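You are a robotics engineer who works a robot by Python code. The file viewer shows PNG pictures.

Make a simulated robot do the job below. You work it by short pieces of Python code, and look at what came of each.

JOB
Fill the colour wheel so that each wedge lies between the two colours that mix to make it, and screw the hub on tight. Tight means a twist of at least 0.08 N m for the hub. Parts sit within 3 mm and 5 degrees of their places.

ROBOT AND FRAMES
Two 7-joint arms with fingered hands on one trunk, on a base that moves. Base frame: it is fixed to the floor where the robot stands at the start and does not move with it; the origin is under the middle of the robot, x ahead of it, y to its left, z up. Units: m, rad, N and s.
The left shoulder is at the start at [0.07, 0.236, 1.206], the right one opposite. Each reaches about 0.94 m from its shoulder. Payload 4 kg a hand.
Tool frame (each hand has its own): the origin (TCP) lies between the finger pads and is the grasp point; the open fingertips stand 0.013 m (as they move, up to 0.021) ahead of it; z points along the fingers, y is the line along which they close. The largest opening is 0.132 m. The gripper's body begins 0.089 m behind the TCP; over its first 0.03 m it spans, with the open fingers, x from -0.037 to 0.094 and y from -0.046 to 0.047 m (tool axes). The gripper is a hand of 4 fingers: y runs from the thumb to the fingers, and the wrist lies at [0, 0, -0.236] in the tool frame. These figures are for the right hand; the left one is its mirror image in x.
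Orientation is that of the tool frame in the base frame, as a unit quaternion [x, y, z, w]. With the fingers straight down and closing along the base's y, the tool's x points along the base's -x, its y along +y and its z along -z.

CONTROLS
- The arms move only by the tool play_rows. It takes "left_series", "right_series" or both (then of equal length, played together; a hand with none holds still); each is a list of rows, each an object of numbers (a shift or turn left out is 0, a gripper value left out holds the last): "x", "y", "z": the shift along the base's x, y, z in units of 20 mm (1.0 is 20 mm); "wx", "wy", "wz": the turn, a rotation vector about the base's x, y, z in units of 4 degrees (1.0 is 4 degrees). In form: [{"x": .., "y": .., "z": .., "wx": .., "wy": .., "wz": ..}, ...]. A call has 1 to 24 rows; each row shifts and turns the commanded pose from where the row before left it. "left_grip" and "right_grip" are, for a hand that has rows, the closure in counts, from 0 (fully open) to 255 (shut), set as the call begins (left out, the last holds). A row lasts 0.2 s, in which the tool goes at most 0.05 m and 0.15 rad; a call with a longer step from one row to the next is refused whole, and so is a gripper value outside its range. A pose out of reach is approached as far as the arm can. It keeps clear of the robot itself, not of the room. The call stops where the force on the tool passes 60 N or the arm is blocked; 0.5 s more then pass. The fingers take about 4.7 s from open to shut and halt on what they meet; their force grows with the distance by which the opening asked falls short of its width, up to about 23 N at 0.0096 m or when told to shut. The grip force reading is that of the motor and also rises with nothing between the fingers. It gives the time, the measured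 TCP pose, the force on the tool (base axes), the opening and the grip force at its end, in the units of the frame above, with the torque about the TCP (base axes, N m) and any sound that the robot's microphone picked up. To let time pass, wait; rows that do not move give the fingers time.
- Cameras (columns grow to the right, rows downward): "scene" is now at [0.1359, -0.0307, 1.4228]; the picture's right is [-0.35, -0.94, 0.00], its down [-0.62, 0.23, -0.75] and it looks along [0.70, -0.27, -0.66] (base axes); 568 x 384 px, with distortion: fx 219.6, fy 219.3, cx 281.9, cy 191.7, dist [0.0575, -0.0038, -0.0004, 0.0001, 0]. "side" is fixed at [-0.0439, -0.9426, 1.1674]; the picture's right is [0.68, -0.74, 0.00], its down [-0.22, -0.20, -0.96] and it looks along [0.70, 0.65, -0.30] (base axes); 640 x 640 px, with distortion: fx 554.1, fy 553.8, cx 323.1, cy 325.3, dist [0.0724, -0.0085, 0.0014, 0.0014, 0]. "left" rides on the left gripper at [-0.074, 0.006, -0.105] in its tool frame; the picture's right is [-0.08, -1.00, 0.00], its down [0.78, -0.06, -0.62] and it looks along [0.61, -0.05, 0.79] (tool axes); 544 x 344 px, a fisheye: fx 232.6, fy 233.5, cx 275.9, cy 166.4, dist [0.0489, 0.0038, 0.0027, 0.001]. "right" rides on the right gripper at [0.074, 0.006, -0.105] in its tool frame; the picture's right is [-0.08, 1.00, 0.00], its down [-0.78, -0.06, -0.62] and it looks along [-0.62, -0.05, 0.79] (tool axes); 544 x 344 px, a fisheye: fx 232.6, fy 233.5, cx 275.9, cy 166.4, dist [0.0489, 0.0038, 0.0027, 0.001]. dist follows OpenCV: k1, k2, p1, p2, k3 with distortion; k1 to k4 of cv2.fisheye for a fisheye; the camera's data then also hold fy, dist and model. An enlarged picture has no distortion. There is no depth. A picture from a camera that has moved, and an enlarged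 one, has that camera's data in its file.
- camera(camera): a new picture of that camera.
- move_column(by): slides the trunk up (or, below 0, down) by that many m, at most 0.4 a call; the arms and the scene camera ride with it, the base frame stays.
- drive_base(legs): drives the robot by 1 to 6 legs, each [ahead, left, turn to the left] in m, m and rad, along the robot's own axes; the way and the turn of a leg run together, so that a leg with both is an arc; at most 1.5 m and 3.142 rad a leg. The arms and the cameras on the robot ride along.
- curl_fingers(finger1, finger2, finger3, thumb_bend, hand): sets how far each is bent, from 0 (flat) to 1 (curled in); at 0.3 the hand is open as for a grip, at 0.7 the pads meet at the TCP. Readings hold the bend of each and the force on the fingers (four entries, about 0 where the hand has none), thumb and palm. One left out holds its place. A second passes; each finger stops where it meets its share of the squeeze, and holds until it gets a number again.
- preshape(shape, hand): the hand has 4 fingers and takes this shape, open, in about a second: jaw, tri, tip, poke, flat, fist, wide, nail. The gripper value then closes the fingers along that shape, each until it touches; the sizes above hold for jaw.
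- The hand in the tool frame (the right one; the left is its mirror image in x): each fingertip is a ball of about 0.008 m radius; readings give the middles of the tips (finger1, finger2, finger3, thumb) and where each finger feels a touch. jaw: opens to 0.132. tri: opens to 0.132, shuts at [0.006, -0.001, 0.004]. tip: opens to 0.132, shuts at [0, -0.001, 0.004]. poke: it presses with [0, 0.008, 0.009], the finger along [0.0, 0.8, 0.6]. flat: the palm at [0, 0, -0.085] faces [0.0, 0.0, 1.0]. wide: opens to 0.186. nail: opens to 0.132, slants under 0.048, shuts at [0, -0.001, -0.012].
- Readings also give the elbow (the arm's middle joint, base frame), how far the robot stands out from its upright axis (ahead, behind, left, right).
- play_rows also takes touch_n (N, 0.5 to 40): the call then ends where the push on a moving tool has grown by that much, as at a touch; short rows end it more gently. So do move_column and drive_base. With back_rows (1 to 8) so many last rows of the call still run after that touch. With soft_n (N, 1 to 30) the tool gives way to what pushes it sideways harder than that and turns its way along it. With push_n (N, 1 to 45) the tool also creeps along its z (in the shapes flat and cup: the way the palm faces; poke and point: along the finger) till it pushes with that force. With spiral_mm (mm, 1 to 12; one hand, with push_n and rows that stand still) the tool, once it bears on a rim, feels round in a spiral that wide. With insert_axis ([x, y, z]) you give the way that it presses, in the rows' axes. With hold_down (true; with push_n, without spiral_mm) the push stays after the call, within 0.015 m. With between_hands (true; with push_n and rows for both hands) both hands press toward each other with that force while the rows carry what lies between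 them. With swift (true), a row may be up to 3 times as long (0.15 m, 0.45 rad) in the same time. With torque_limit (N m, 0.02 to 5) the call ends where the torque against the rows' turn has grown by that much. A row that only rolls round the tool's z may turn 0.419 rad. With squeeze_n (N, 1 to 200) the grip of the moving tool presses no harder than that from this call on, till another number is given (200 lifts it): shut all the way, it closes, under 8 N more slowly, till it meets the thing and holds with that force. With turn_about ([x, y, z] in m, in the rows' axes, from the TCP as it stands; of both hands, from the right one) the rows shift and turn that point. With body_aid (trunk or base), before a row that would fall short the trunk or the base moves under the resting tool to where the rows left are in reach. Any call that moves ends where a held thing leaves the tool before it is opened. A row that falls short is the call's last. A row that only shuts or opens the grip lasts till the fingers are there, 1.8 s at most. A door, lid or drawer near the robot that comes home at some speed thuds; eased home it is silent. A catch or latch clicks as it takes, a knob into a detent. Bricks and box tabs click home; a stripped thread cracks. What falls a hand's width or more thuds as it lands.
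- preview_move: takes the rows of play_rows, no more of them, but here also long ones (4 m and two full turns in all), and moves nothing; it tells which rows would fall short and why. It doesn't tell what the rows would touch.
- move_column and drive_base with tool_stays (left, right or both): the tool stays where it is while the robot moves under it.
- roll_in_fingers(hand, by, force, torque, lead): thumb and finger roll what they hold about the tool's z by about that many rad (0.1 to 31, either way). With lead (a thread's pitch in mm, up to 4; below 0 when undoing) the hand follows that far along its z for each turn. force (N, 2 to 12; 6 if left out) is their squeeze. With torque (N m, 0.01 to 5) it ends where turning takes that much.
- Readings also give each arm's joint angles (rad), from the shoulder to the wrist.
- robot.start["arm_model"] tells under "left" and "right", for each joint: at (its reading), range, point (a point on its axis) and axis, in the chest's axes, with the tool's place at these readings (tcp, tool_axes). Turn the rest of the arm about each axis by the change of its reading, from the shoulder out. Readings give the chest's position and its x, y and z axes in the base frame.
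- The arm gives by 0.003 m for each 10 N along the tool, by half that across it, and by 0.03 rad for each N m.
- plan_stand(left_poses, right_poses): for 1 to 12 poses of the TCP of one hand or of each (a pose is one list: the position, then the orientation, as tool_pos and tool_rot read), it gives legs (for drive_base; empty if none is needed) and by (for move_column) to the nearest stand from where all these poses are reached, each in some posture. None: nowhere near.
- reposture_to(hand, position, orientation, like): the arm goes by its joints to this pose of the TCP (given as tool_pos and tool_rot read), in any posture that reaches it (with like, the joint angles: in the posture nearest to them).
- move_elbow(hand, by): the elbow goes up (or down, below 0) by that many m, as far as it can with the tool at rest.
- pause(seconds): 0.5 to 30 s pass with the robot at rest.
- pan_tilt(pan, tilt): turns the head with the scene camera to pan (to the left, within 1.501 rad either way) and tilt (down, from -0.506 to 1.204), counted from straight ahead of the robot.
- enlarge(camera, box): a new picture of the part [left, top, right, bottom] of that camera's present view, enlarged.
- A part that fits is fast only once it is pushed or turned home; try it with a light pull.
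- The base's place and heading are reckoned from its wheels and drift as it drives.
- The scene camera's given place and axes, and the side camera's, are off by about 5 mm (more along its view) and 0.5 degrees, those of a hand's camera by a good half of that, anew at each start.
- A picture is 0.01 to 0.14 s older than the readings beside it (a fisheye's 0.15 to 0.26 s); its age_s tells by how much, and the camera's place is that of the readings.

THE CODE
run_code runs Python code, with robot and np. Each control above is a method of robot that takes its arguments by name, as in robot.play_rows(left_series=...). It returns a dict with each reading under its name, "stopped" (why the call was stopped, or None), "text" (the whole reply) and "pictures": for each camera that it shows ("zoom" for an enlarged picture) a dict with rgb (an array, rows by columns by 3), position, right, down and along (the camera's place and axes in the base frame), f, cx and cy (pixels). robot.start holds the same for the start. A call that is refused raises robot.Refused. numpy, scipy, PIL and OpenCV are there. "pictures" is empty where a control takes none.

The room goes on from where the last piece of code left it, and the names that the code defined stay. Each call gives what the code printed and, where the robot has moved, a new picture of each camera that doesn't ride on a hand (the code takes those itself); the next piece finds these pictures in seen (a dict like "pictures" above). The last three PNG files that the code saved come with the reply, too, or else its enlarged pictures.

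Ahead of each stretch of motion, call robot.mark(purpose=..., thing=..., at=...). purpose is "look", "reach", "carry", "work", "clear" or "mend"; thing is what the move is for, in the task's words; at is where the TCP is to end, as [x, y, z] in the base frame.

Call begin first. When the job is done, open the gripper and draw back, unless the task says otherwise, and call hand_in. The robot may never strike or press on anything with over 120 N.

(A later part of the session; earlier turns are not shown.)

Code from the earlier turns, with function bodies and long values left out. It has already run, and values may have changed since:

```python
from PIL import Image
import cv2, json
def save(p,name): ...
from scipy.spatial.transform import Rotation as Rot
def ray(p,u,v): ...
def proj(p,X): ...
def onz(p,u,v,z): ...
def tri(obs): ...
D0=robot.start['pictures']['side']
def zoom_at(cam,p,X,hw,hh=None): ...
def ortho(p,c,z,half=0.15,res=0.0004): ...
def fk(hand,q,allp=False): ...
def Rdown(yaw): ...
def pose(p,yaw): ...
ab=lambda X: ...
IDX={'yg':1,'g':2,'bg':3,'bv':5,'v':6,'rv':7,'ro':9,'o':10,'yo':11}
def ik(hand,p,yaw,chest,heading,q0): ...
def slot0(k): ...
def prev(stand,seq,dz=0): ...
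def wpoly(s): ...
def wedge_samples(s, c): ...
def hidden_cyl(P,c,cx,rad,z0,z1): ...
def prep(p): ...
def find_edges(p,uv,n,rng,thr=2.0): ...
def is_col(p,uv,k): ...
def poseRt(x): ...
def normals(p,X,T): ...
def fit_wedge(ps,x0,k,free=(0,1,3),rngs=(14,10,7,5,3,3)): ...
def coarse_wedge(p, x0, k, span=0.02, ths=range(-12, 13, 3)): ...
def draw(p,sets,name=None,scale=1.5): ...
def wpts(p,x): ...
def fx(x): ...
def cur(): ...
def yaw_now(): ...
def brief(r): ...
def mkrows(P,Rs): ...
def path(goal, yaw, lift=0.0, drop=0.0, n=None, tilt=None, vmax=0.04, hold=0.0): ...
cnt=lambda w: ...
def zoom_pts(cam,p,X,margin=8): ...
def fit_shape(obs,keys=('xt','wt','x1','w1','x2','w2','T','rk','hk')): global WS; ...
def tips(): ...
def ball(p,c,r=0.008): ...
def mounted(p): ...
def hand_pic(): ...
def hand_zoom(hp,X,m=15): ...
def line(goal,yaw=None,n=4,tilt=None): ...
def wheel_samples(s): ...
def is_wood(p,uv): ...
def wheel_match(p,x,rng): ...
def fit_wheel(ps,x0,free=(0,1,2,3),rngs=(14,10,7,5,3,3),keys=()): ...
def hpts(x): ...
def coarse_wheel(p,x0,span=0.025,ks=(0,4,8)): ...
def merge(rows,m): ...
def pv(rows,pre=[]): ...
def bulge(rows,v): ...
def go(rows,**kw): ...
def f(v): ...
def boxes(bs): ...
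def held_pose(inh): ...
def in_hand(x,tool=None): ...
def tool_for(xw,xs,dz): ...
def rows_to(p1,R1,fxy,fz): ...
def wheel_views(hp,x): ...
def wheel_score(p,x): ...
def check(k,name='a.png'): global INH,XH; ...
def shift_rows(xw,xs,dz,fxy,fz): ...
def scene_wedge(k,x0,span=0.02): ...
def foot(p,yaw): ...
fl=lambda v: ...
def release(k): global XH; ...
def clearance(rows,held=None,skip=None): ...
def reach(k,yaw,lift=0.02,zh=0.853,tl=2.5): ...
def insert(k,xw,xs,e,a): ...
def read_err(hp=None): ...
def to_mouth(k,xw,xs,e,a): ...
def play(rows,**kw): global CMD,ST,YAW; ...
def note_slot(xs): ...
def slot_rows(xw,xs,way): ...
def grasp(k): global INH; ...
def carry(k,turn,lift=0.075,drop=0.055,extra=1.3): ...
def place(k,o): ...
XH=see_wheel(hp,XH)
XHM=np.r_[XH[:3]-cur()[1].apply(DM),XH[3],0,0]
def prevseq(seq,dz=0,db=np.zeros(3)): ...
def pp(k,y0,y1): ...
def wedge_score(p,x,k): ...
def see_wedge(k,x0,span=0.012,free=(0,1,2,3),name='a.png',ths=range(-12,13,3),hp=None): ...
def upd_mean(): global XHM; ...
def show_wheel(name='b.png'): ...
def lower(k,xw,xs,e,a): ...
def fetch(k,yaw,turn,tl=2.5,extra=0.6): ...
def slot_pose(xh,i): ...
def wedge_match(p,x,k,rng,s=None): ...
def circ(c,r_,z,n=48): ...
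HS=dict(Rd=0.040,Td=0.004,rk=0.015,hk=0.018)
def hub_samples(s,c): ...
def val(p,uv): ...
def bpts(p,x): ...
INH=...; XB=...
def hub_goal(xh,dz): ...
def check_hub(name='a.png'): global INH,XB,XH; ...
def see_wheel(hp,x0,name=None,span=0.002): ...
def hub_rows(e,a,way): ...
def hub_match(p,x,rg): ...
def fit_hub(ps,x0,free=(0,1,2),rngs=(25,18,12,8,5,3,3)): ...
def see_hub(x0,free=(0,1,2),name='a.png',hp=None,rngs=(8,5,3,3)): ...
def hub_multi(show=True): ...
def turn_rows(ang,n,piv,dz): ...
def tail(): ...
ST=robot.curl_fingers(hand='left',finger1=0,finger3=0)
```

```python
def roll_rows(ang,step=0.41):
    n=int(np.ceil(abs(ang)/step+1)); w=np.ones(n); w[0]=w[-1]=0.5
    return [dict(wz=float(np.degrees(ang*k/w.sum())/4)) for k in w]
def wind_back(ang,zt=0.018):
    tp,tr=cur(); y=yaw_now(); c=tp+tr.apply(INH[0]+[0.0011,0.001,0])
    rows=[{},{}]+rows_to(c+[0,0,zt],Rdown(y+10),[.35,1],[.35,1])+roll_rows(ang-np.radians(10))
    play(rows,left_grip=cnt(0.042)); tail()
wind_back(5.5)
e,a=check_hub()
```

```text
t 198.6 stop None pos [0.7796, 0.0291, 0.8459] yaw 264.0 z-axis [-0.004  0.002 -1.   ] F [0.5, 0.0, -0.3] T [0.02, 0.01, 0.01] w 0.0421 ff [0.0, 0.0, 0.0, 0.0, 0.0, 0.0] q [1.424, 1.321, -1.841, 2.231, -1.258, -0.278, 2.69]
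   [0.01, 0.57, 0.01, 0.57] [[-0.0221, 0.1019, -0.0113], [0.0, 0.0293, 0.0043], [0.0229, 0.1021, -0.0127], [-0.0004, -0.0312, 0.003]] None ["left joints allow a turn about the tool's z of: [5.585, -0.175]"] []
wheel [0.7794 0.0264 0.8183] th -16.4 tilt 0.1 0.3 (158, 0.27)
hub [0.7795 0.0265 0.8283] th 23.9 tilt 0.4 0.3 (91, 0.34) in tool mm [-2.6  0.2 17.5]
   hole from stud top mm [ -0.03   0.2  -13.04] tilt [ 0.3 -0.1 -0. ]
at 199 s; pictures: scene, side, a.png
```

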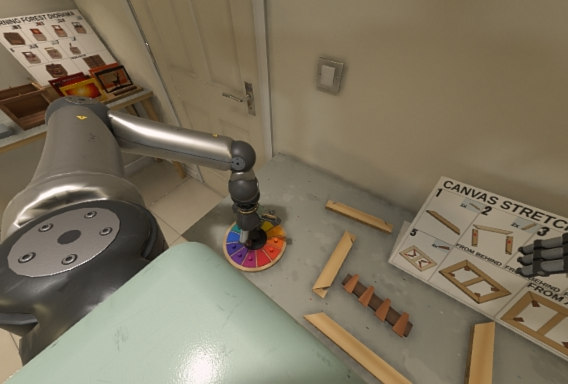

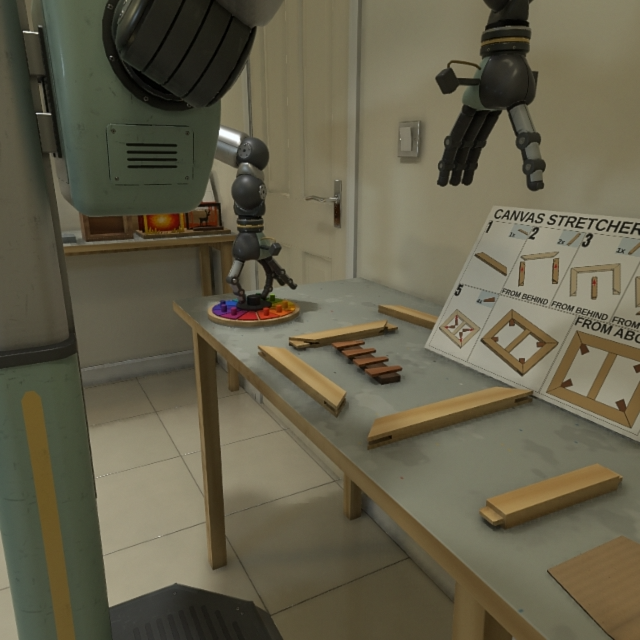

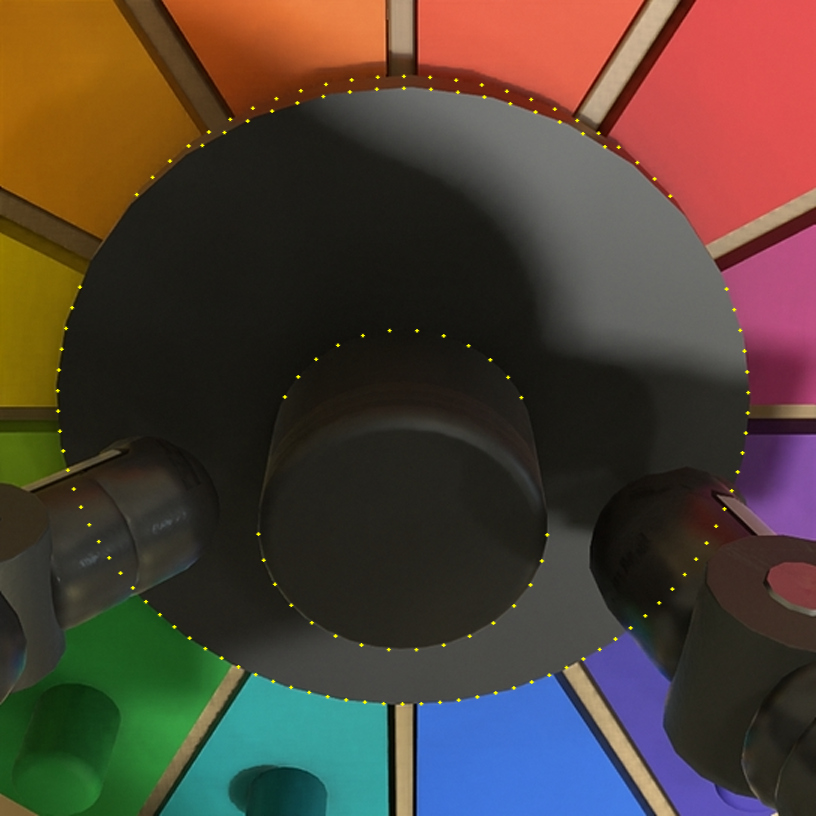

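```python
XHM[3]=XH[3]
def audit():
    hp=hand_pic(); save(hp,'l.png')
    for k,i in IDX.items():
        xs=slot_pose(XH,i); hz=hand_zoom(hp,wpts(hp,xs),10)
        try:
            x,q=fit_wedge([hz],xs,k,free=(0,1,2,3),rngs=(7,5,3,3)); Rs,ts=poseRt(xs)
            print('  ',k,(Rs.T@(x[:3]-ts)*1000).round(1),round(np.degrees(x[3]-xs[3]),1),q)
        except Exception as ex: print(k,'hidden')
audit()
save(zoom_at('side',D0,XH[:3]+[-.008,-.012,0.03],54),'b.png')
```

```text
yg [ 0.4  0.  -0.9] -0.1 (44, 0.05)
   g [ 0.8  0.6 -0.6] 0.1 (53, 0.21)
   bg [ 0.2 -0.5  0. ] -0.0 (77, 0.22)
   bv [ 2.8 -0.3 -1.9] -0.2 (25, 0.05)
   v [ 0.9  0.1 -0.2] 0.2 (59, 0.12)
   rv [-0.1 -0.1 -0.5] -0.2 (85, 0.08)
   ro [0.2 0.5 1.3] 0.1 (47, 0.28)
   o [ 0.1 -0.5  1.7] -0.1 (41, 0.38)
   yo [ 0.2 -0.9  0.8] -0.0 (85, 0.28)
at 199 s; pictures: l.png, b.png
```

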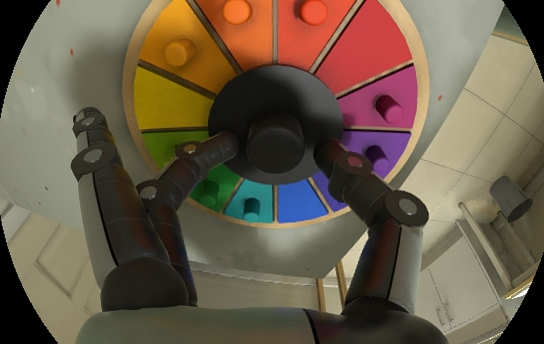

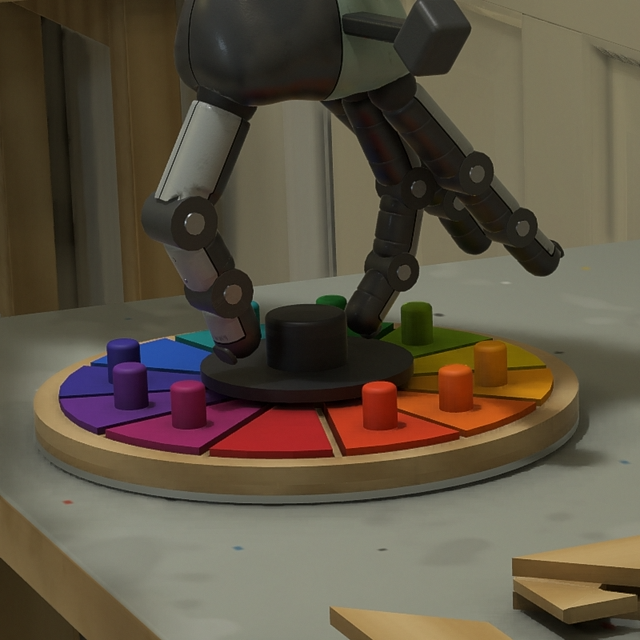

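```python
XHM[3]=np.radians(-19.5)
def regrip():
    tp,tr=cur(); d=(INH[0]+[0.0011,0.001,0])*[1,1,0]
    if np.linalg.norm(d)>0.001: play(rows_to(tp+0.8*tr.apply(d),tr,[1],[1]))
    global ST
    ST=robot.curl_fingers(hand='left',finger1=0,finger3=0,finger2=0.7,thumb_bend=0.7); brief(ST); tail()
regrip()
assert ST['left_finger forces'][1]>2
play(roll_rows(-5.5,0.27),push_n=2,torque_limit=0.08); tail()
e,a=check_hub()
save(zoom_at('side',D0,XH[:3]+[-.008,-.012,0.03],54),'b.png')
```

```text
t 199.1 stop None pos [0.7799, 0.0277, 0.8455] yaw 264.2 z-axis [-0.006  0.    -1.   ] F [-0.7, 0.2, -0.5] T [-0.01, 0.0, 0.04] w 0.0421 ff [0.0, 0.0, 0.0, 0.0, 0.1, 0.0] q [1.424, 1.316, -1.84, 2.229, -1.258, -0.276, 2.695]
t 200.4 stop None pos [0.7783, 0.0281, 0.8456] yaw 264.1 z-axis [-0.007 -0.001 -1.   ] F [-1.9, 0.5, -1.1] T [-0.02, 0.04, 0.02] w 0.112 ff [0.0, 1.4, 0.1, 0.0, 4.0, 0.0] q [1.422, 1.316, -1.841, 2.231, -1.26, -0.274, 2.695]
   [0.01, 0.6, 0.0, 0.65] [[-0.0221, 0.1019, -0.0113], [-0.0002, 0.0237, 0.0082], [0.024, 0.1032, -0.0132], [0.0002, -0.022, 0.0062]] [None, [-0.0011, 0.0178, 0.0073], None, [0.0001, -0.015, 0.006]] [] []
Traceback (most recent call last):
  File "code70", line 9, in <module>
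    assert ST['left_finger forces'][1]>2
           ^^^^^^^^^^^^^^^^^^^^^^^^^^^^^
AssertionError
at 200 s; pictures: scene, side
```

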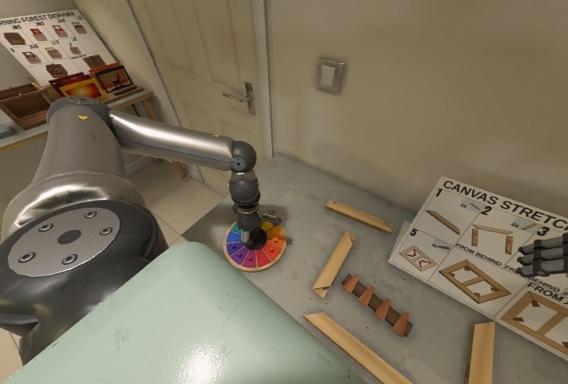

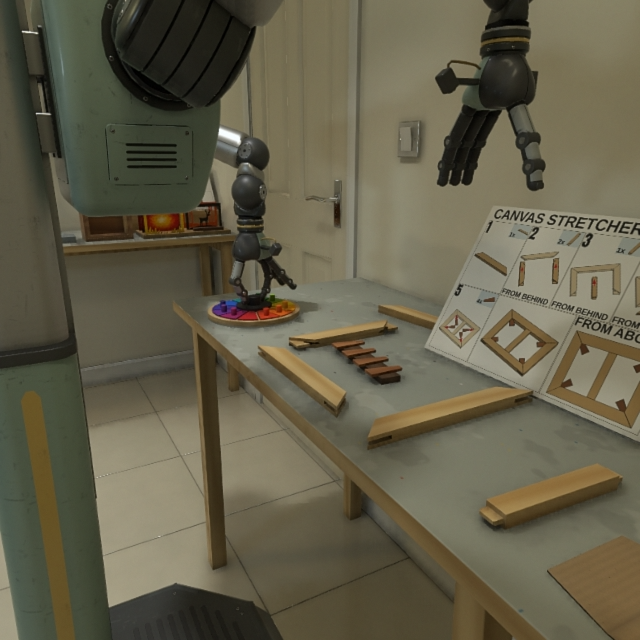

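```python
def pinch(sq=8):
    global ST
    play([{}],left_grip=255,squeeze_n=sq); tail()
    ST=robot.curl_fingers(hand='left',finger1=0,finger3=0); brief(ST); tail()
pinch()
assert ST['left_finger forces'][1]>2 and ST['left_finger forces'][4]>2
play(roll_rows(-5.5,0.27),push_n=2,torque_limit=0.08); tail()
XHM[3]=np.radians(-21); e,a=check_hub()
save(zoom_at('side',D0,np.array([0.7794,0.0264,0.8183])+[-.008,-.012,0.03],54),'b.png')
```

```text
t 201.3 stop None pos [0.7786, 0.0282, 0.8451] yaw 264.2 z-axis [-0.007 -0.001 -1.   ] F [-1.7, 0.5, 1.0] T [0.01, 0.08, -0.02] w 0.0164 ff [0.0, 9.9, 0.0, 0.0, 12.2, 0.0] q [1.422, 1.314, -1.841, 2.229, -1.258, -0.274, 2.693]
   [0.15, 0.61, 0.1, 0.65] [[-0.0233, 0.0867, 0.0002], [-0.0008, 0.0225, 0.0068], [0.0233, 0.0938, -0.0045], [-0.0001, -0.0223, 0.0048]] [None, [-0.0009, 0.0167, 0.0051], None, [-0.0006, -0.015, 0.0054]] ["left joints allow a turn about the tool's z of: [5.585, -0.175]"] []
t 202.3 stop None pos [0.7798, 0.0276, 0.8439] yaw 264.1 z-axis [-0.004 -0.001 -1.   ] F [-1.6, 1.0, 1.0] T [0.03, 0.09, 0.02] w 0.0992 ff [0.0, 7.4, 0.1, 0.0, 8.7, 0.1] q [1.422, 1.314, -1.841, 2.229, -1.258, -0.274, 2.693]
   [0.14, 0.61, 0.05, 0.64] [[-0.0225, 0.0882, -0.0014], [0.0, 0.0205, 0.0068], [0.0227, 0.0995, -0.0091], [-0.0007, -0.0228, 0.0065]] [None, [-0.0015, 0.016, 0.0062], None, [0.0001, -0.0156, 0.0058]] [] []
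t 207.1 stop None pos [0.7791, 0.027, 0.8423] yaw -51.3 z-axis [-0.008 -0.003 -1.   ] F [-2.3, -0.7, 2.6] T [-0.03, 0.0, 0.01] w 0.0988 ff [0.1, 7.8, 0.1, 0.0, 10.0, 0.0] q [1.307, 1.319, -1.716, 2.22, -1.285, -0.284, -2.82]
   [0.15, 0.62, 0.04, 0.64] [[-0.0228, 0.0886, -0.0006], [0.0, 0.0205, 0.0068], [0.0227, 0.0995, -0.0091], [-0.0007, -0.0228, 0.0065]] [None, [-0.0017, 0.0163, 0.0056], None, [0.0003, -0.0159, 0.0046]] ["left joints allow a turn about the tool's z of: [0.175, -5.76]"] []
wheel [0.7795 0.0249 0.8172] th -22.2 tilt -0.3 0.0 (124, 0.12)
hub [0.7796 0.0252 0.8259] th 68.5 tilt -0.7 -0.1 (75, 0.34) in tool mm [-1.8 -0.5 16.4]
   hole from stud top mm [  0.19   0.14 -14.34] tilt [-0.4 -0.1  0. ]
at 207 s; pictures: scene, side, a.png, b.png
```

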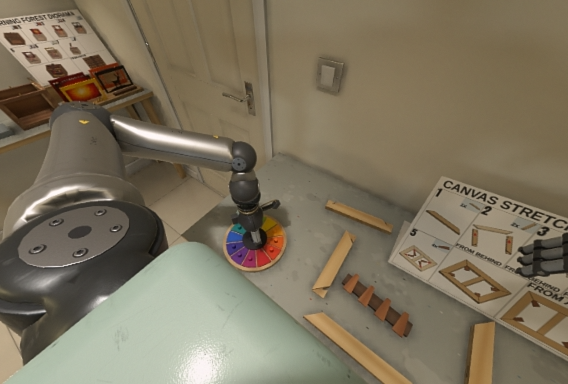

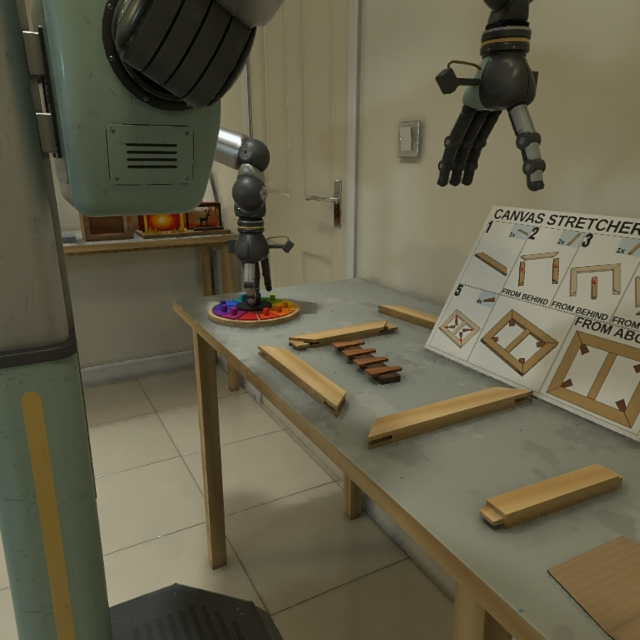

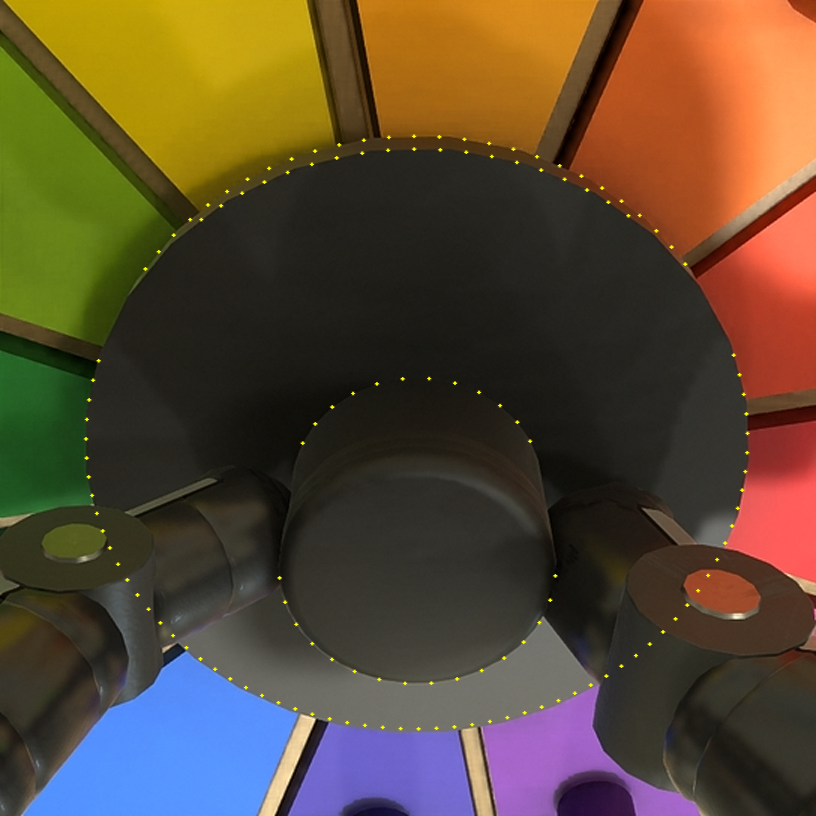

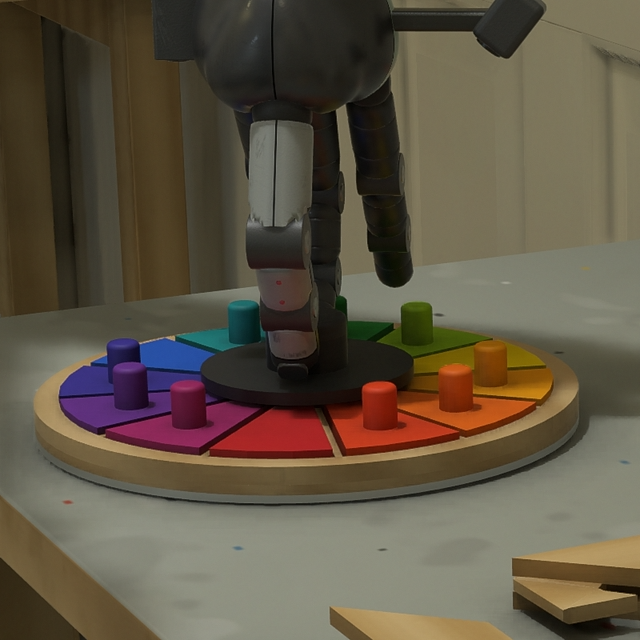

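```python
def wind_back(ang,zt=0.018):
    tp,tr=cur(); y=yaw_now(); c=tp+tr.apply(INH[0]+[0.0011,0.001,0])+np.array(ST['left_wrist_force'])*[.00015,.00015,.0003]
    rows=[{},{}]+rows_to(c+[0,0,zt],Rdown(y+10),[.35,1],[.35,1])+roll_rows(ang-np.radians(10))+[{}]
    play(rows,left_grip=cnt(0.042)); tail()
wind_back(5.3,0.0175)
XHM[3]=np.radians(-19); e,a=check_hub()
tp,tr=cur(); d=(INH[0]+[0.0011,0.0008,0])*[1,1,0]; assert np.linalg.norm(d)<0.004
if np.linalg.norm(d)>0.0012: play(rows_to(tp+0.9*tr.apply(d),tr,[1],[1]))
pinch(7)
assert ST['left_finger forces'][1]>2 and ST['left_finger forces'][4]>2
rows=[dict(wz=float(-np.degrees(v)/4)) for v in [.1,.2,.25,.25,.25,.2,.15,.12]+[.1]*16]
play(rows,push_n=3,torque_limit=0.06); tail()
```

```text
t 212.2 stop None pos [0.7804, 0.0272, 0.8446] yaw 252.4 z-axis [-0.   -0.01 -1.  ] F [0.6, 0.6, -0.7] T [-0.01, 0.02, -0.01] w 0.0428 ff [0.0, 0.1, 0.1, 0.1, 0.0, 0.0] q [1.185, 1.332, -1.569, 2.225, -1.312, -0.297, 2.468]
   [0.02, 0.57, 0.01, 0.57] [[-0.0223, 0.1019, -0.0117], [0.0003, 0.0287, 0.0053], [0.0225, 0.1031, -0.012], [-0.0003, -0.0311, 0.0039]] None ["left joints allow a turn about the tool's z of: [5.411, -0.524]"] []
wheel [0.7785 0.0255 0.8175] th -19.5 tilt -0.0 0.3 (161, 0.37)
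hub [0.7786 0.0256 0.8266] th 12.3 tilt 0.2 0.3 (97, 0.27) in tool mm [-1.9 -1.3 18. ]
   hole from stud top mm [ -0.01   0.12 -14.  ] tilt [ 0.2  0.  -0. ]
t 213.7 stop None pos [0.7802, 0.0274, 0.8445] yaw 252.3 z-axis [-0.001 -0.008 -1.   ] F [0.2, 0.3, -0.1] T [-0.01, -0.01, -0.02] w 0.0279 ff [0.1, 5.8, 0.0, 0.0, 5.9, 0.0] q [1.185, 1.333, -1.569, 2.225, -1.311, -0.297, 2.464]
   [0.09, 0.62, 0.1, 0.61] [[-0.0225, 0.0952, -0.0061], [-0.0001, 0.021, 0.0052], [0.0228, 0.0947, -0.0058], [0.0005, -0.0232, 0.0024]] [None, [-0.0004, 0.0147, 0.0043], None, [0.0, -0.0156, 0.0039]] ["left joints allow a turn about the tool's z of: [5.411, -0.524]"] []
t 214.7 stop None pos [0.7803, 0.0273, 0.8446] yaw 252.3 z-axis [-0.001 -0.008 -1.   ] F [-0.6, -0.2, -1.2] T [0.01, 0.0, -0.06] w 0.1087 ff [0.0, 5.9, 0.1, 0.1, 6.0, 0.0] q [1.185, 1.333, -1.569, 2.227, -1.311, -0.297, 2.464]
   [0.07, 0.62, 0.08, 0.61] [[-0.0237, 0.0969, -0.0082], [-0.0001, 0.021, 0.0052], [0.0221, 0.0942, -0.0053], [0.0005, -0.0232, 0.0024]] [None, [0.0005, 0.015, 0.0049], None, [0.0003, -0.0163, 0.0051]] [] []
t 220.0 stop None pos [0.7793, 0.0264, 0.8434] yaw 73.4 z-axis [-0.005  0.006 -1.   ] F [-1.5, -3.2, 2.6] T [-0.02, -0.01, 0.01] w 0.1074 ff [0.0, 6.4, 0.0, 0.0, 6.5, 0.0] q [1.138, 1.312, -1.517, 2.217, -1.344, -0.302, -0.641]
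   [0.07, 0.62, 0.08, 0.62] [[-0.0237, 0.0969, -0.0082], [-0.0001, 0.0218, 0.0039], [0.0221, 0.0942, -0.0053], [0.0, -0.023, 0.0024]] [None, [-0.0003, 0.0164, 0.0049], None, [-0.0005, -0.0167, 0.0046]] ["left joints allow a turn about the tool's z of: [2.269, -3.665]"] []
at 220 s; pictures: scene, side, a.png
```

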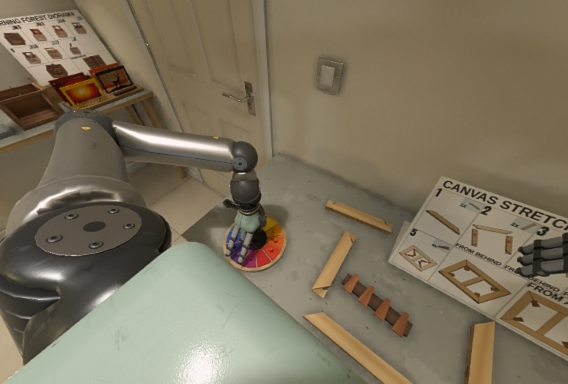

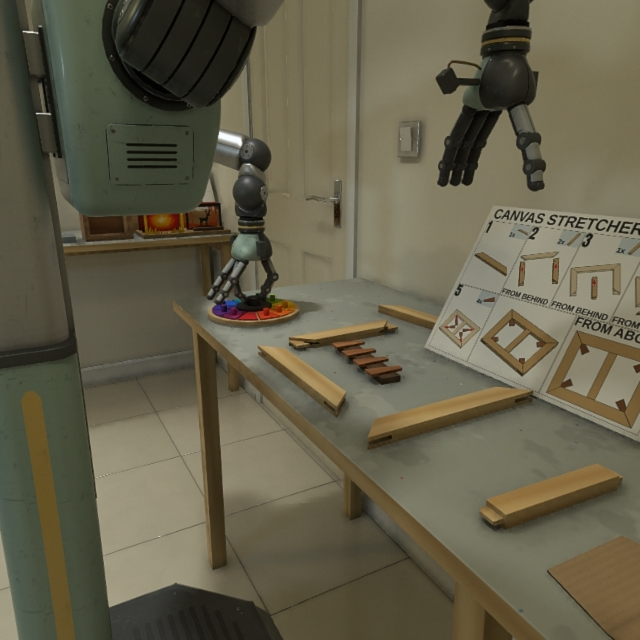

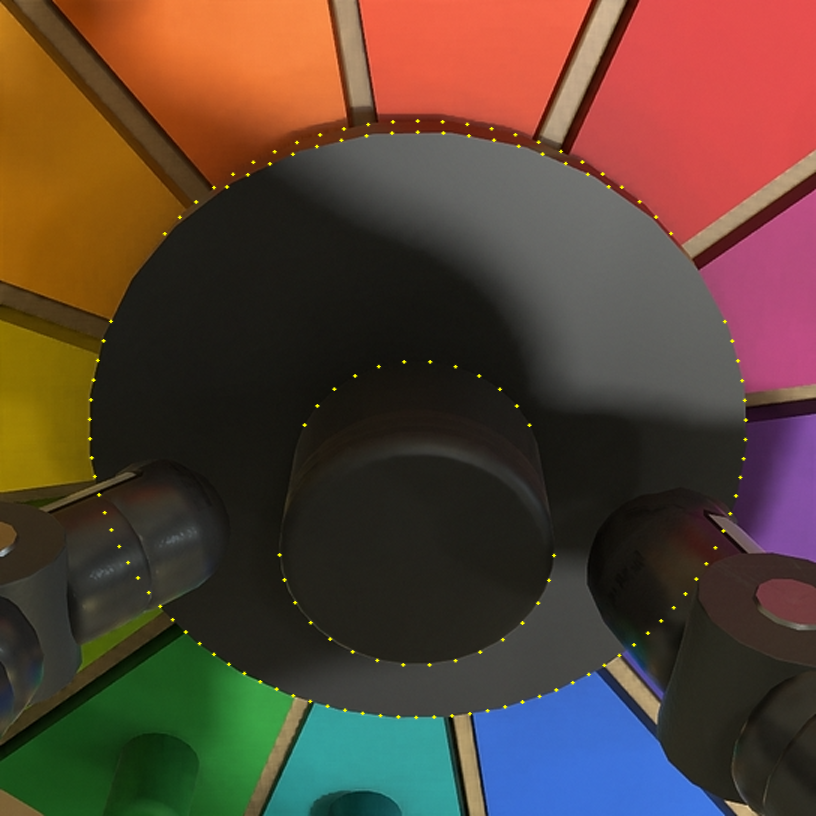

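```python
XHM[3]=np.radians(-20); e,a=check_hub(); print(ST['left_elbow'])
rows=[dict(wz=float(-np.degrees(.1)/4)) for v in range(22)]; rows[0].update(x=-0.012,y=-0.025)
play(rows,push_n=3,torque_limit=0.06); tail()
e,a=check_hub()
save(zoom_at('side',D0,np.array([0.7794,0.0264,0.8183])+[-.008,-.012,0.03],54),'b.png')
```

```text
wheel [0.7801 0.0277 0.8176] th -20.0 tilt 0.2 -0.1 (128, 0.16)
hub [0.7798 0.0276 0.8260] th -166.7 tilt -0.2 -0.2 (100, 0.31) in tool mm [-1.2 -0.3 17.4]
   hole from stud top mm [ -0.21   0.01 -14.71] tilt [-0.4 -0.1 -0. ]
[0.6983, 0.2856, 1.227]
t 224.8 stop None pos [0.7793, 0.0279, 0.8435] yaw -52.6 z-axis [ 0.005  0.002 -1.   ] F [-2.0, 1.1, 2.4] T [0.0, 0.04, 0.01] w 0.1082 ff [0.0, 6.2, 0.1, 0.1, 7.3, 0.0] q [1.11, 1.321, -1.489, 2.225, -1.34, -0.316, -2.843]
   [0.07, 0.62, 0.08, 0.61] [[-0.0237, 0.0969, -0.0082], [-0.0003, 0.0211, 0.0051], [0.0221, 0.0942, -0.0053], [-0.0003, -0.0243, 0.0029]] [None, [0.0008, 0.0157, 0.005], None, [0.0007, -0.0155, 0.0041]] ["left joints allow a turn about the tool's z of: [0.175, -5.76]"] []
wheel [0.7794 0.0257 0.8183] th -22.1 tilt -0.2 -0.2 (140, 0.29)
hub [0.7795 0.0260 0.8262] th 67.3 tilt 0.0 0.1 (101, 0.38) in tool mm [-1.6 -1.1 17.3]
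   hole from stud top mm [  0.13   0.22 -15.17] tilt [ 0.2  0.3 -0. ]
at 225 s; pictures: scene, side, a.png, b.png
```

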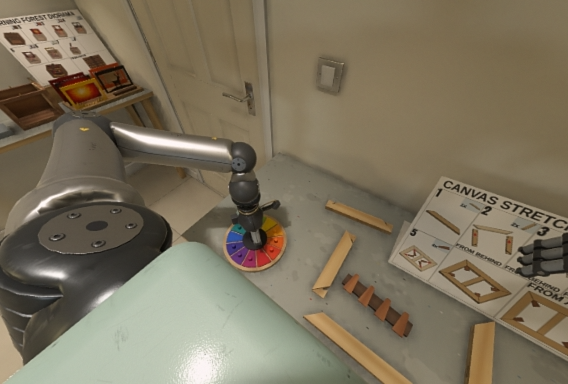

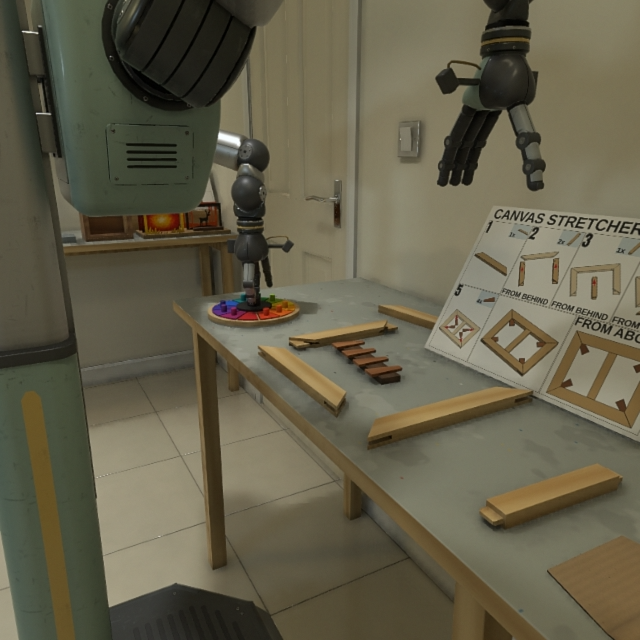

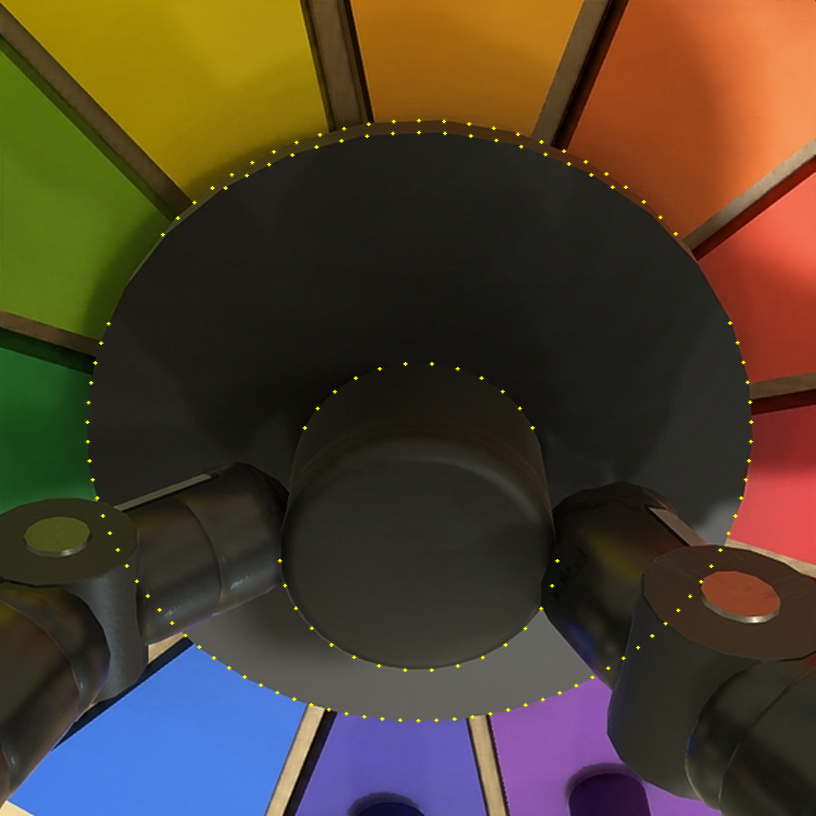

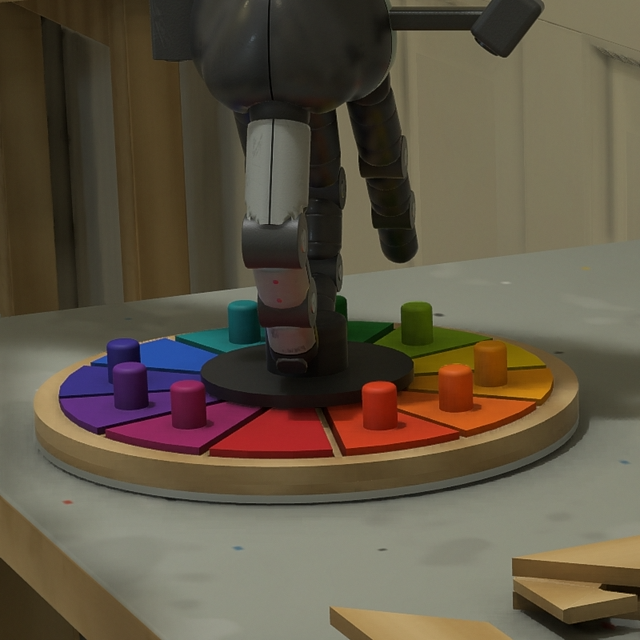

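```python
wind_back(4.6,0.0175)
XHM[3]=np.radians(-19.5); e,a=check_hub()
tp,tr=cur(); d=(INH[0]+[0.0011,0.0008,0])*[1,1,0]; assert np.linalg.norm(d)<0.004
if np.linalg.norm(d)>0.0012: play(rows_to(tp+0.9*tr.apply(d),tr,[1],[1]))
pinch(9)
assert ST['left_finger forces'][1]>2 and ST['left_finger forces'][4]>2 and min(ST['left_fingertips'][0][1],ST['left_fingertips'][2][1])>0.086
rows=[dict(wz=float(-np.degrees(.1)/4)) for v in range(24)]
play(rows,push_n=3,torque_limit=0.06); tail()
```

```text
t 229.5 stop None pos [0.7807, 0.0278, 0.8435] yaw 211.6 z-axis [-0.005 -0.004 -1.   ] F [-0.7, -0.2, 0.3] T [0.01, -0.02, 0.0] w 0.0416 ff [0.0, 0.1, 0.0, 0.0, 0.0, 0.0] q [1.023, 1.318, -1.381, 2.215, -1.37, -0.307, 1.756]
   [0.01, 0.57, 0.04, 0.57] [[-0.022, 0.1034, -0.0135], [-0.0002, 0.0288, 0.005], [0.0235, 0.0982, -0.0087], [-0.0001, -0.0305, 0.0041]] None ["left joints allow a turn about the tool's z of: [4.712, -1.222]"] []
wheel [0.7786 0.0272 0.8174] th -18.7 tilt 0.1 0.4 (109, 0.1)
hub [0.7786 0.0273 0.8254] th -28.6 tilt 0.1 0.2 (103, 0.23) in tool mm [-2.  -0.7 18.1]
   hole from stud top mm [ -0.12   0.14 -15.04] tilt [ 0.  -0.3 -0. ]
t 231.0 stop None pos [0.7808, 0.0276, 0.8433] yaw 211.5 z-axis [-0.005 -0.005 -1.   ] F [0.3, -0.4, -0.1] T [-0.01, 0.0, 0.05] w 0.0276 ff [0.0, 7.9, 0.1, 0.0, 7.8, 0.1] q [1.023, 1.318, -1.381, 2.215, -1.368, -0.309, 1.752]
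   [0.11, 0.62, 0.11, 0.61] [[-0.0236, 0.0932, -0.0056], [-0.0004, 0.0206, 0.0056], [0.0232, 0.0916, -0.0032], [-0.0001, -0.0232, 0.0027]] [None, [-0.0004, 0.014, 0.0053], None, [-0.0003, -0.0161, 0.0042]] ["left joints allow a turn about the tool's z of: [4.712, -1.222]"] []
t 231.9 stop None pos [0.7808, 0.0277, 0.8433] yaw 211.5 z-axis [-0.005 -0.005 -1.   ] F [0.1, -0.4, -0.4] T [-0.04, 0.01, 0.02] w 0.1111 ff [0.0, 8.1, 0.0, 0.0, 7.7, 0.1] q [1.021, 1.318, -1.381, 2.215, -1.368, -0.309, 1.752]
   [0.04, 0.62, 0.07, 0.61] [[-0.0232, 0.1003, -0.0101], [-0.0004, 0.0206, 0.0056], [0.0233, 0.0967, -0.0055], [-0.0001, -0.0232, 0.0027]] [None, [-0.0008, 0.015, 0.0059], None, [-0.0001, -0.0161, 0.0044]] [] []
t 237.5 stop stopped in row 24 (left hand): the torque grew by the amount asked; the commanded pose is now the measured one pos [0.7787, 0.0263, 0.8426] yaw 73.9 z-axis [-0.006  0.005 -1.   ] F [-0.1, -0.6, 0.6] T [-0.03, 0.03, 0.07] w 0.1115 ff [0.0, 9.2, 0.0, 0.0, 9.0, 0.0] q [1.0, 1.309, -1.358, 2.217, -1.384, -0.316, -0.635]
   [0.04, 0.62, 0.07, 0.61] [[-0.0232, 0.1003, -0.0101], [-0.0004, 0.0206, 0.0056], [0.0233, 0.0967, -0.0055], [-0.0001, -0.0232, 0.0027]] [None, [-0.0005, 0.0164, 0.006], None, [0.0, -0.0168, 0.0031]] ["left joints allow a turn about the tool's z of: [2.269, -3.665]"] ['stopped in row 24 (left hand): the torque grew by the amount asked; the commanded pose is now the measured one']
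at 238 s; pictures: scene, side, a.png
```

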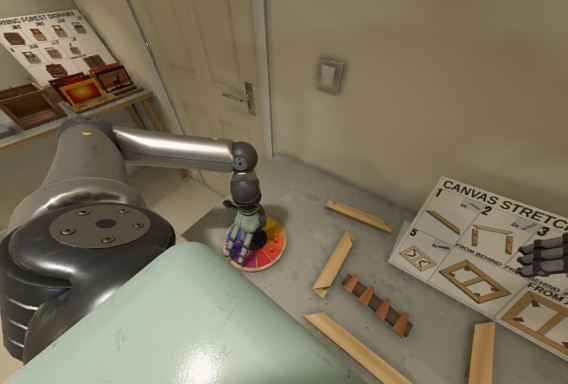

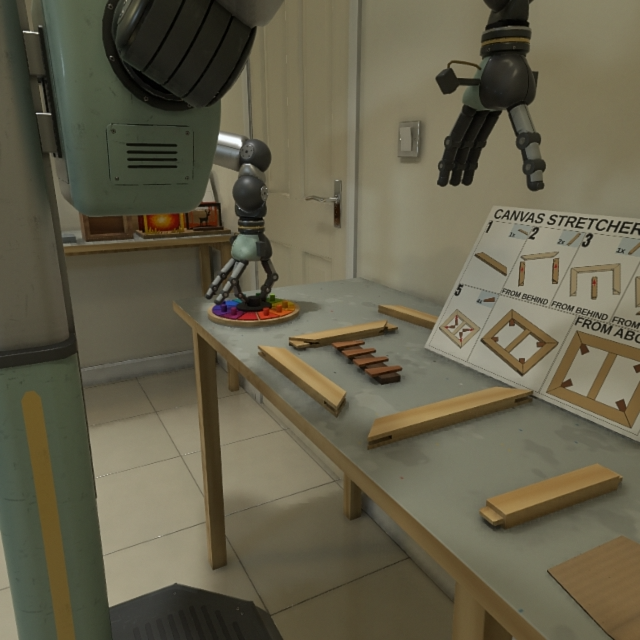

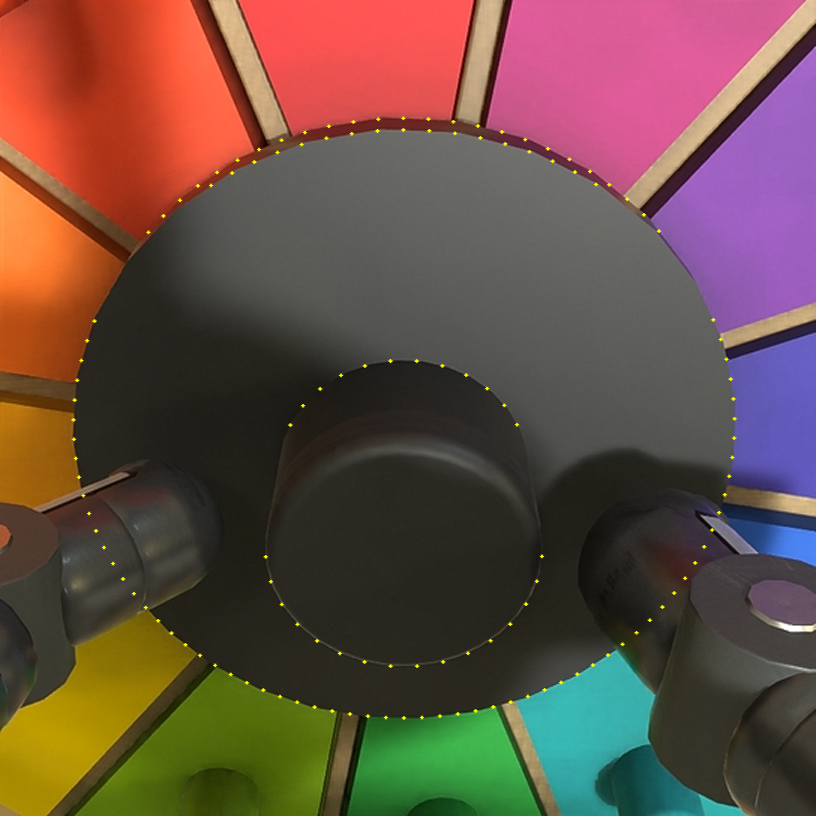

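```python
rows=[dict(wz=float(-np.degrees(.02)/4)) for v in range(10)]
play(rows,push_n=4,torque_limit=0.07); tail()
ST=robot.pause(seconds=0.6); brief(ST); print([l for l in ST['text'].split('\n') if 'mean' in l or 'sound' in l])
save(zoom_at('side',D0,np.array([0.7794,0.0264,0.8183])+[-.008,-.012,0.03],54),'b.png')
```

```text
t 240.1 stop None pos [0.7791, 0.0269, 0.8425] yaw 62.8 z-axis [-0.01   0.005 -1.   ] F [-0.7, -0.5, 2.9] T [-0.01, 0.05, 0.14] w 0.1115 ff [0.0, 9.9, 0.1, 0.1, 8.6, 0.0] q [0.998, 1.306, -1.358, 2.211, -1.384, -0.312, -0.833]
   [0.04, 0.62, 0.06, 0.61] [[-0.0232, 0.1003, -0.0101], [-0.0004, 0.0206, 0.0056], [0.0235, 0.0961, -0.0073], [-0.0001, -0.0232, 0.0027]] [None, [-0.0002, 0.0158, 0.0053], None, [-0.0012, -0.016, 0.0026]] ["left joints allow a turn about the tool's z of: [2.094, -3.84]"] []
t 240.7 stop None pos [0.7793, 0.0272, 0.8424] yaw 62.5 z-axis [-0.004  0.007 -1.   ] F [-2.2, -2.3, 3.1] T [-0.01, 0.01, 0.15] w 0.1115 ff [0.1, 9.9, 0.0, 0.0, 8.7, 0.1] q [0.997, 1.307, -1.358, 2.215, -1.384, -0.319, -0.836]
['left_mean force: [-1.54, -1.55, 2.88]', 'right_mean force: [0.21, 0.43, -0.38]']
at 241 s; pictures: scene, side, b.png
```

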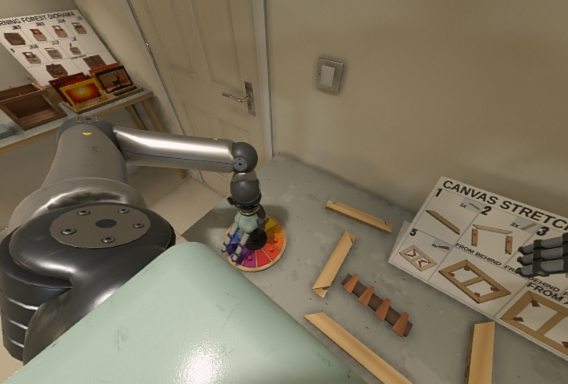

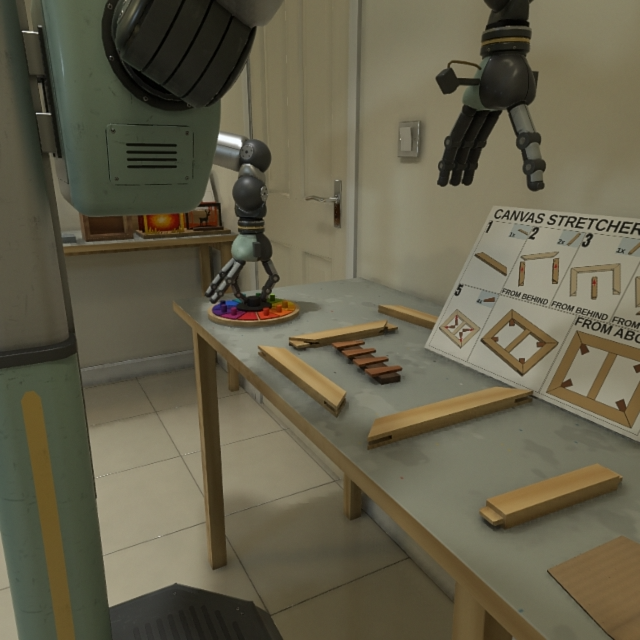

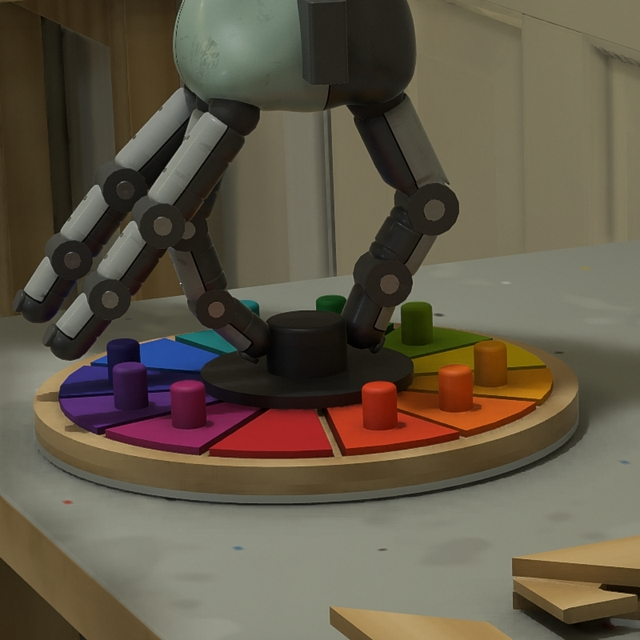

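```python
for g in ([0.83,0.12,0.97],[0.85,0.10,0.95],[0.85,0.06,0.94]):
    rows=[{},{},{}]+path(g,yaw_now(),lift=0.08,n=9); t=pv(rows); print(g,t)
    if 'every row' in t: break
robot.mark(purpose='clear',thing='hub',at=g)
go(rows+[{}],left_grip=cnt(0.075)); print(ST['text'].split('head pan')[-1])
sc=robot.camera(camera='scene')['pictures']['scene']
save(zoom_pts('scene',sc,hpts(XHM+[.006,-.007,0,0,0,0]),8),'a.png')
hp=hand_pic(); x0=XHM.copy(); x0[3]=np.radians(-19.5)
try:
    XH=see_wheel(hp,x0); audit()
except Exception as ex: print('fit',repr(ex)); save(hp,'l.png')
save(zoom_at('side',D0,np.array([0.7794,0.0264,0.8183])+[-.008,-.012,0.03],54),'b.png')
```

```text
[0.83, 0.12, 0.97] left hand would fall short: row 10, 11, 12 (row 10: joint 3, 5 at its end (1 is at the shoulder); short by 0.007 m and 0.0 rad; another posture of the arm reaches the last pose; with body_aid the robot looks for a place from which the rows are in reach)
[0.85, 0.1, 0.95] every row is in reach
t 245.3 stop None pos [0.8487, 0.1018, 0.9502] yaw 62.3 z-axis [-0.001  0.002 -1.   ] F [0.1, -0.1, 0.2] T [0.02, 0.01, 0.02] w 0.0746 ff [0.1, 0.1, 0.0, 0.0, 0.0, 0.0] q [2.126, 1.442, -2.208, 2.087, -1.463, 0.016, -1.077]
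, tilt: [0.649, 0.85]
wheel [0.7802 0.0301 0.8184] th -19.6 tilt 0.2 -0.3 (173, 0.32)
   yg [-0.6 -0.7 -0.5] 0.0 (84, 0.12)
   g [-0.4  0.3 -0.7] -0.0 (89, 0.25)
   bg [ 0.  -0.4  0.6] 0.0 (83, 0.23)
   bv [ 0.8  1.9 -1.6] -0.3 (48, 0.06)
   v [ 1.6  1.4 -1.7] 0.3 (26, 0.14)
   rv [ 0.9  0.8 -1.5] -0.2 (83, 0.1)
   ro [ 1.2  0.3 -0.9] 0.2 (79, 0.12)
   o [ 1.4 -1.3 -0.6] -0.3 (84, 0.1)
   yo [ 1.  -1.7 -0.9] -0.1 (83, 0.11)
at 245 s; pictures: scene, side, a.png, l.png, b.png
```

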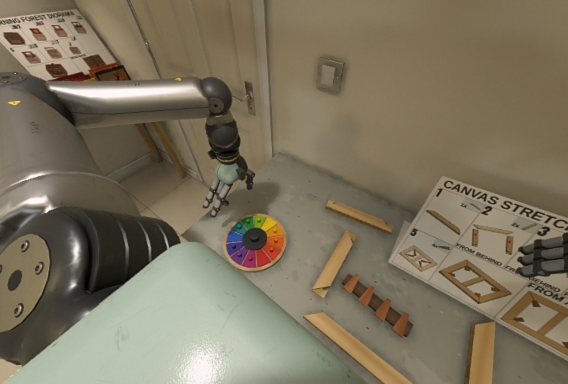

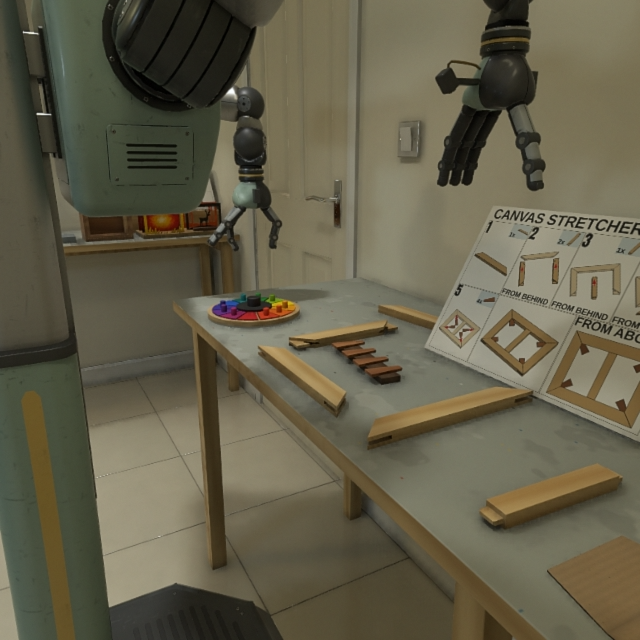

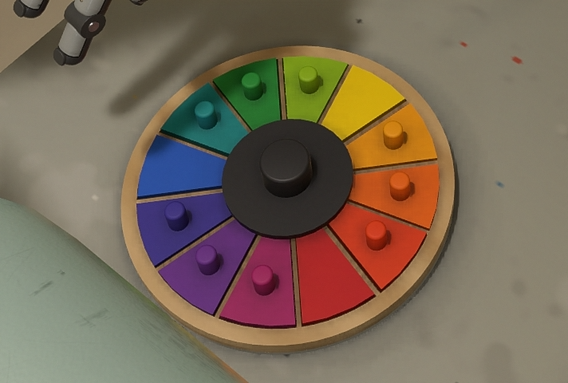

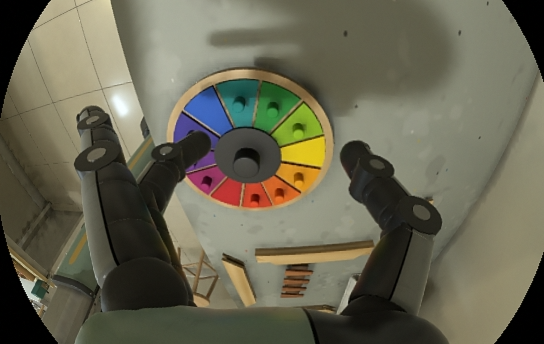

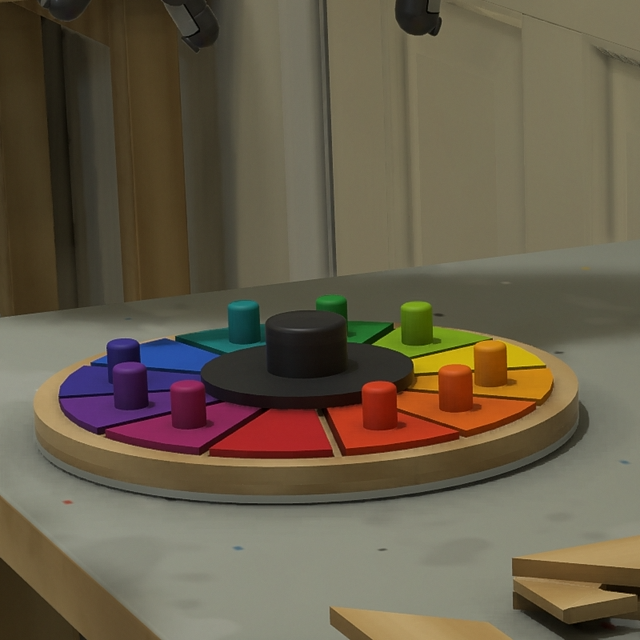

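```python
now=robot.camera(camera='side')['pictures']['side']
A=np.asarray(D0['rgb'])[190:640,160:640]; B=np.asarray(now['rgb'])[190:640,160:640]
Image.fromarray(np.hstack([A,B,np.clip(np.abs(A.astype(int)-B)*3,0,255).astype(np.uint8)])).save('a.png')
```

```text
at 245 s; pictures: a.png
```

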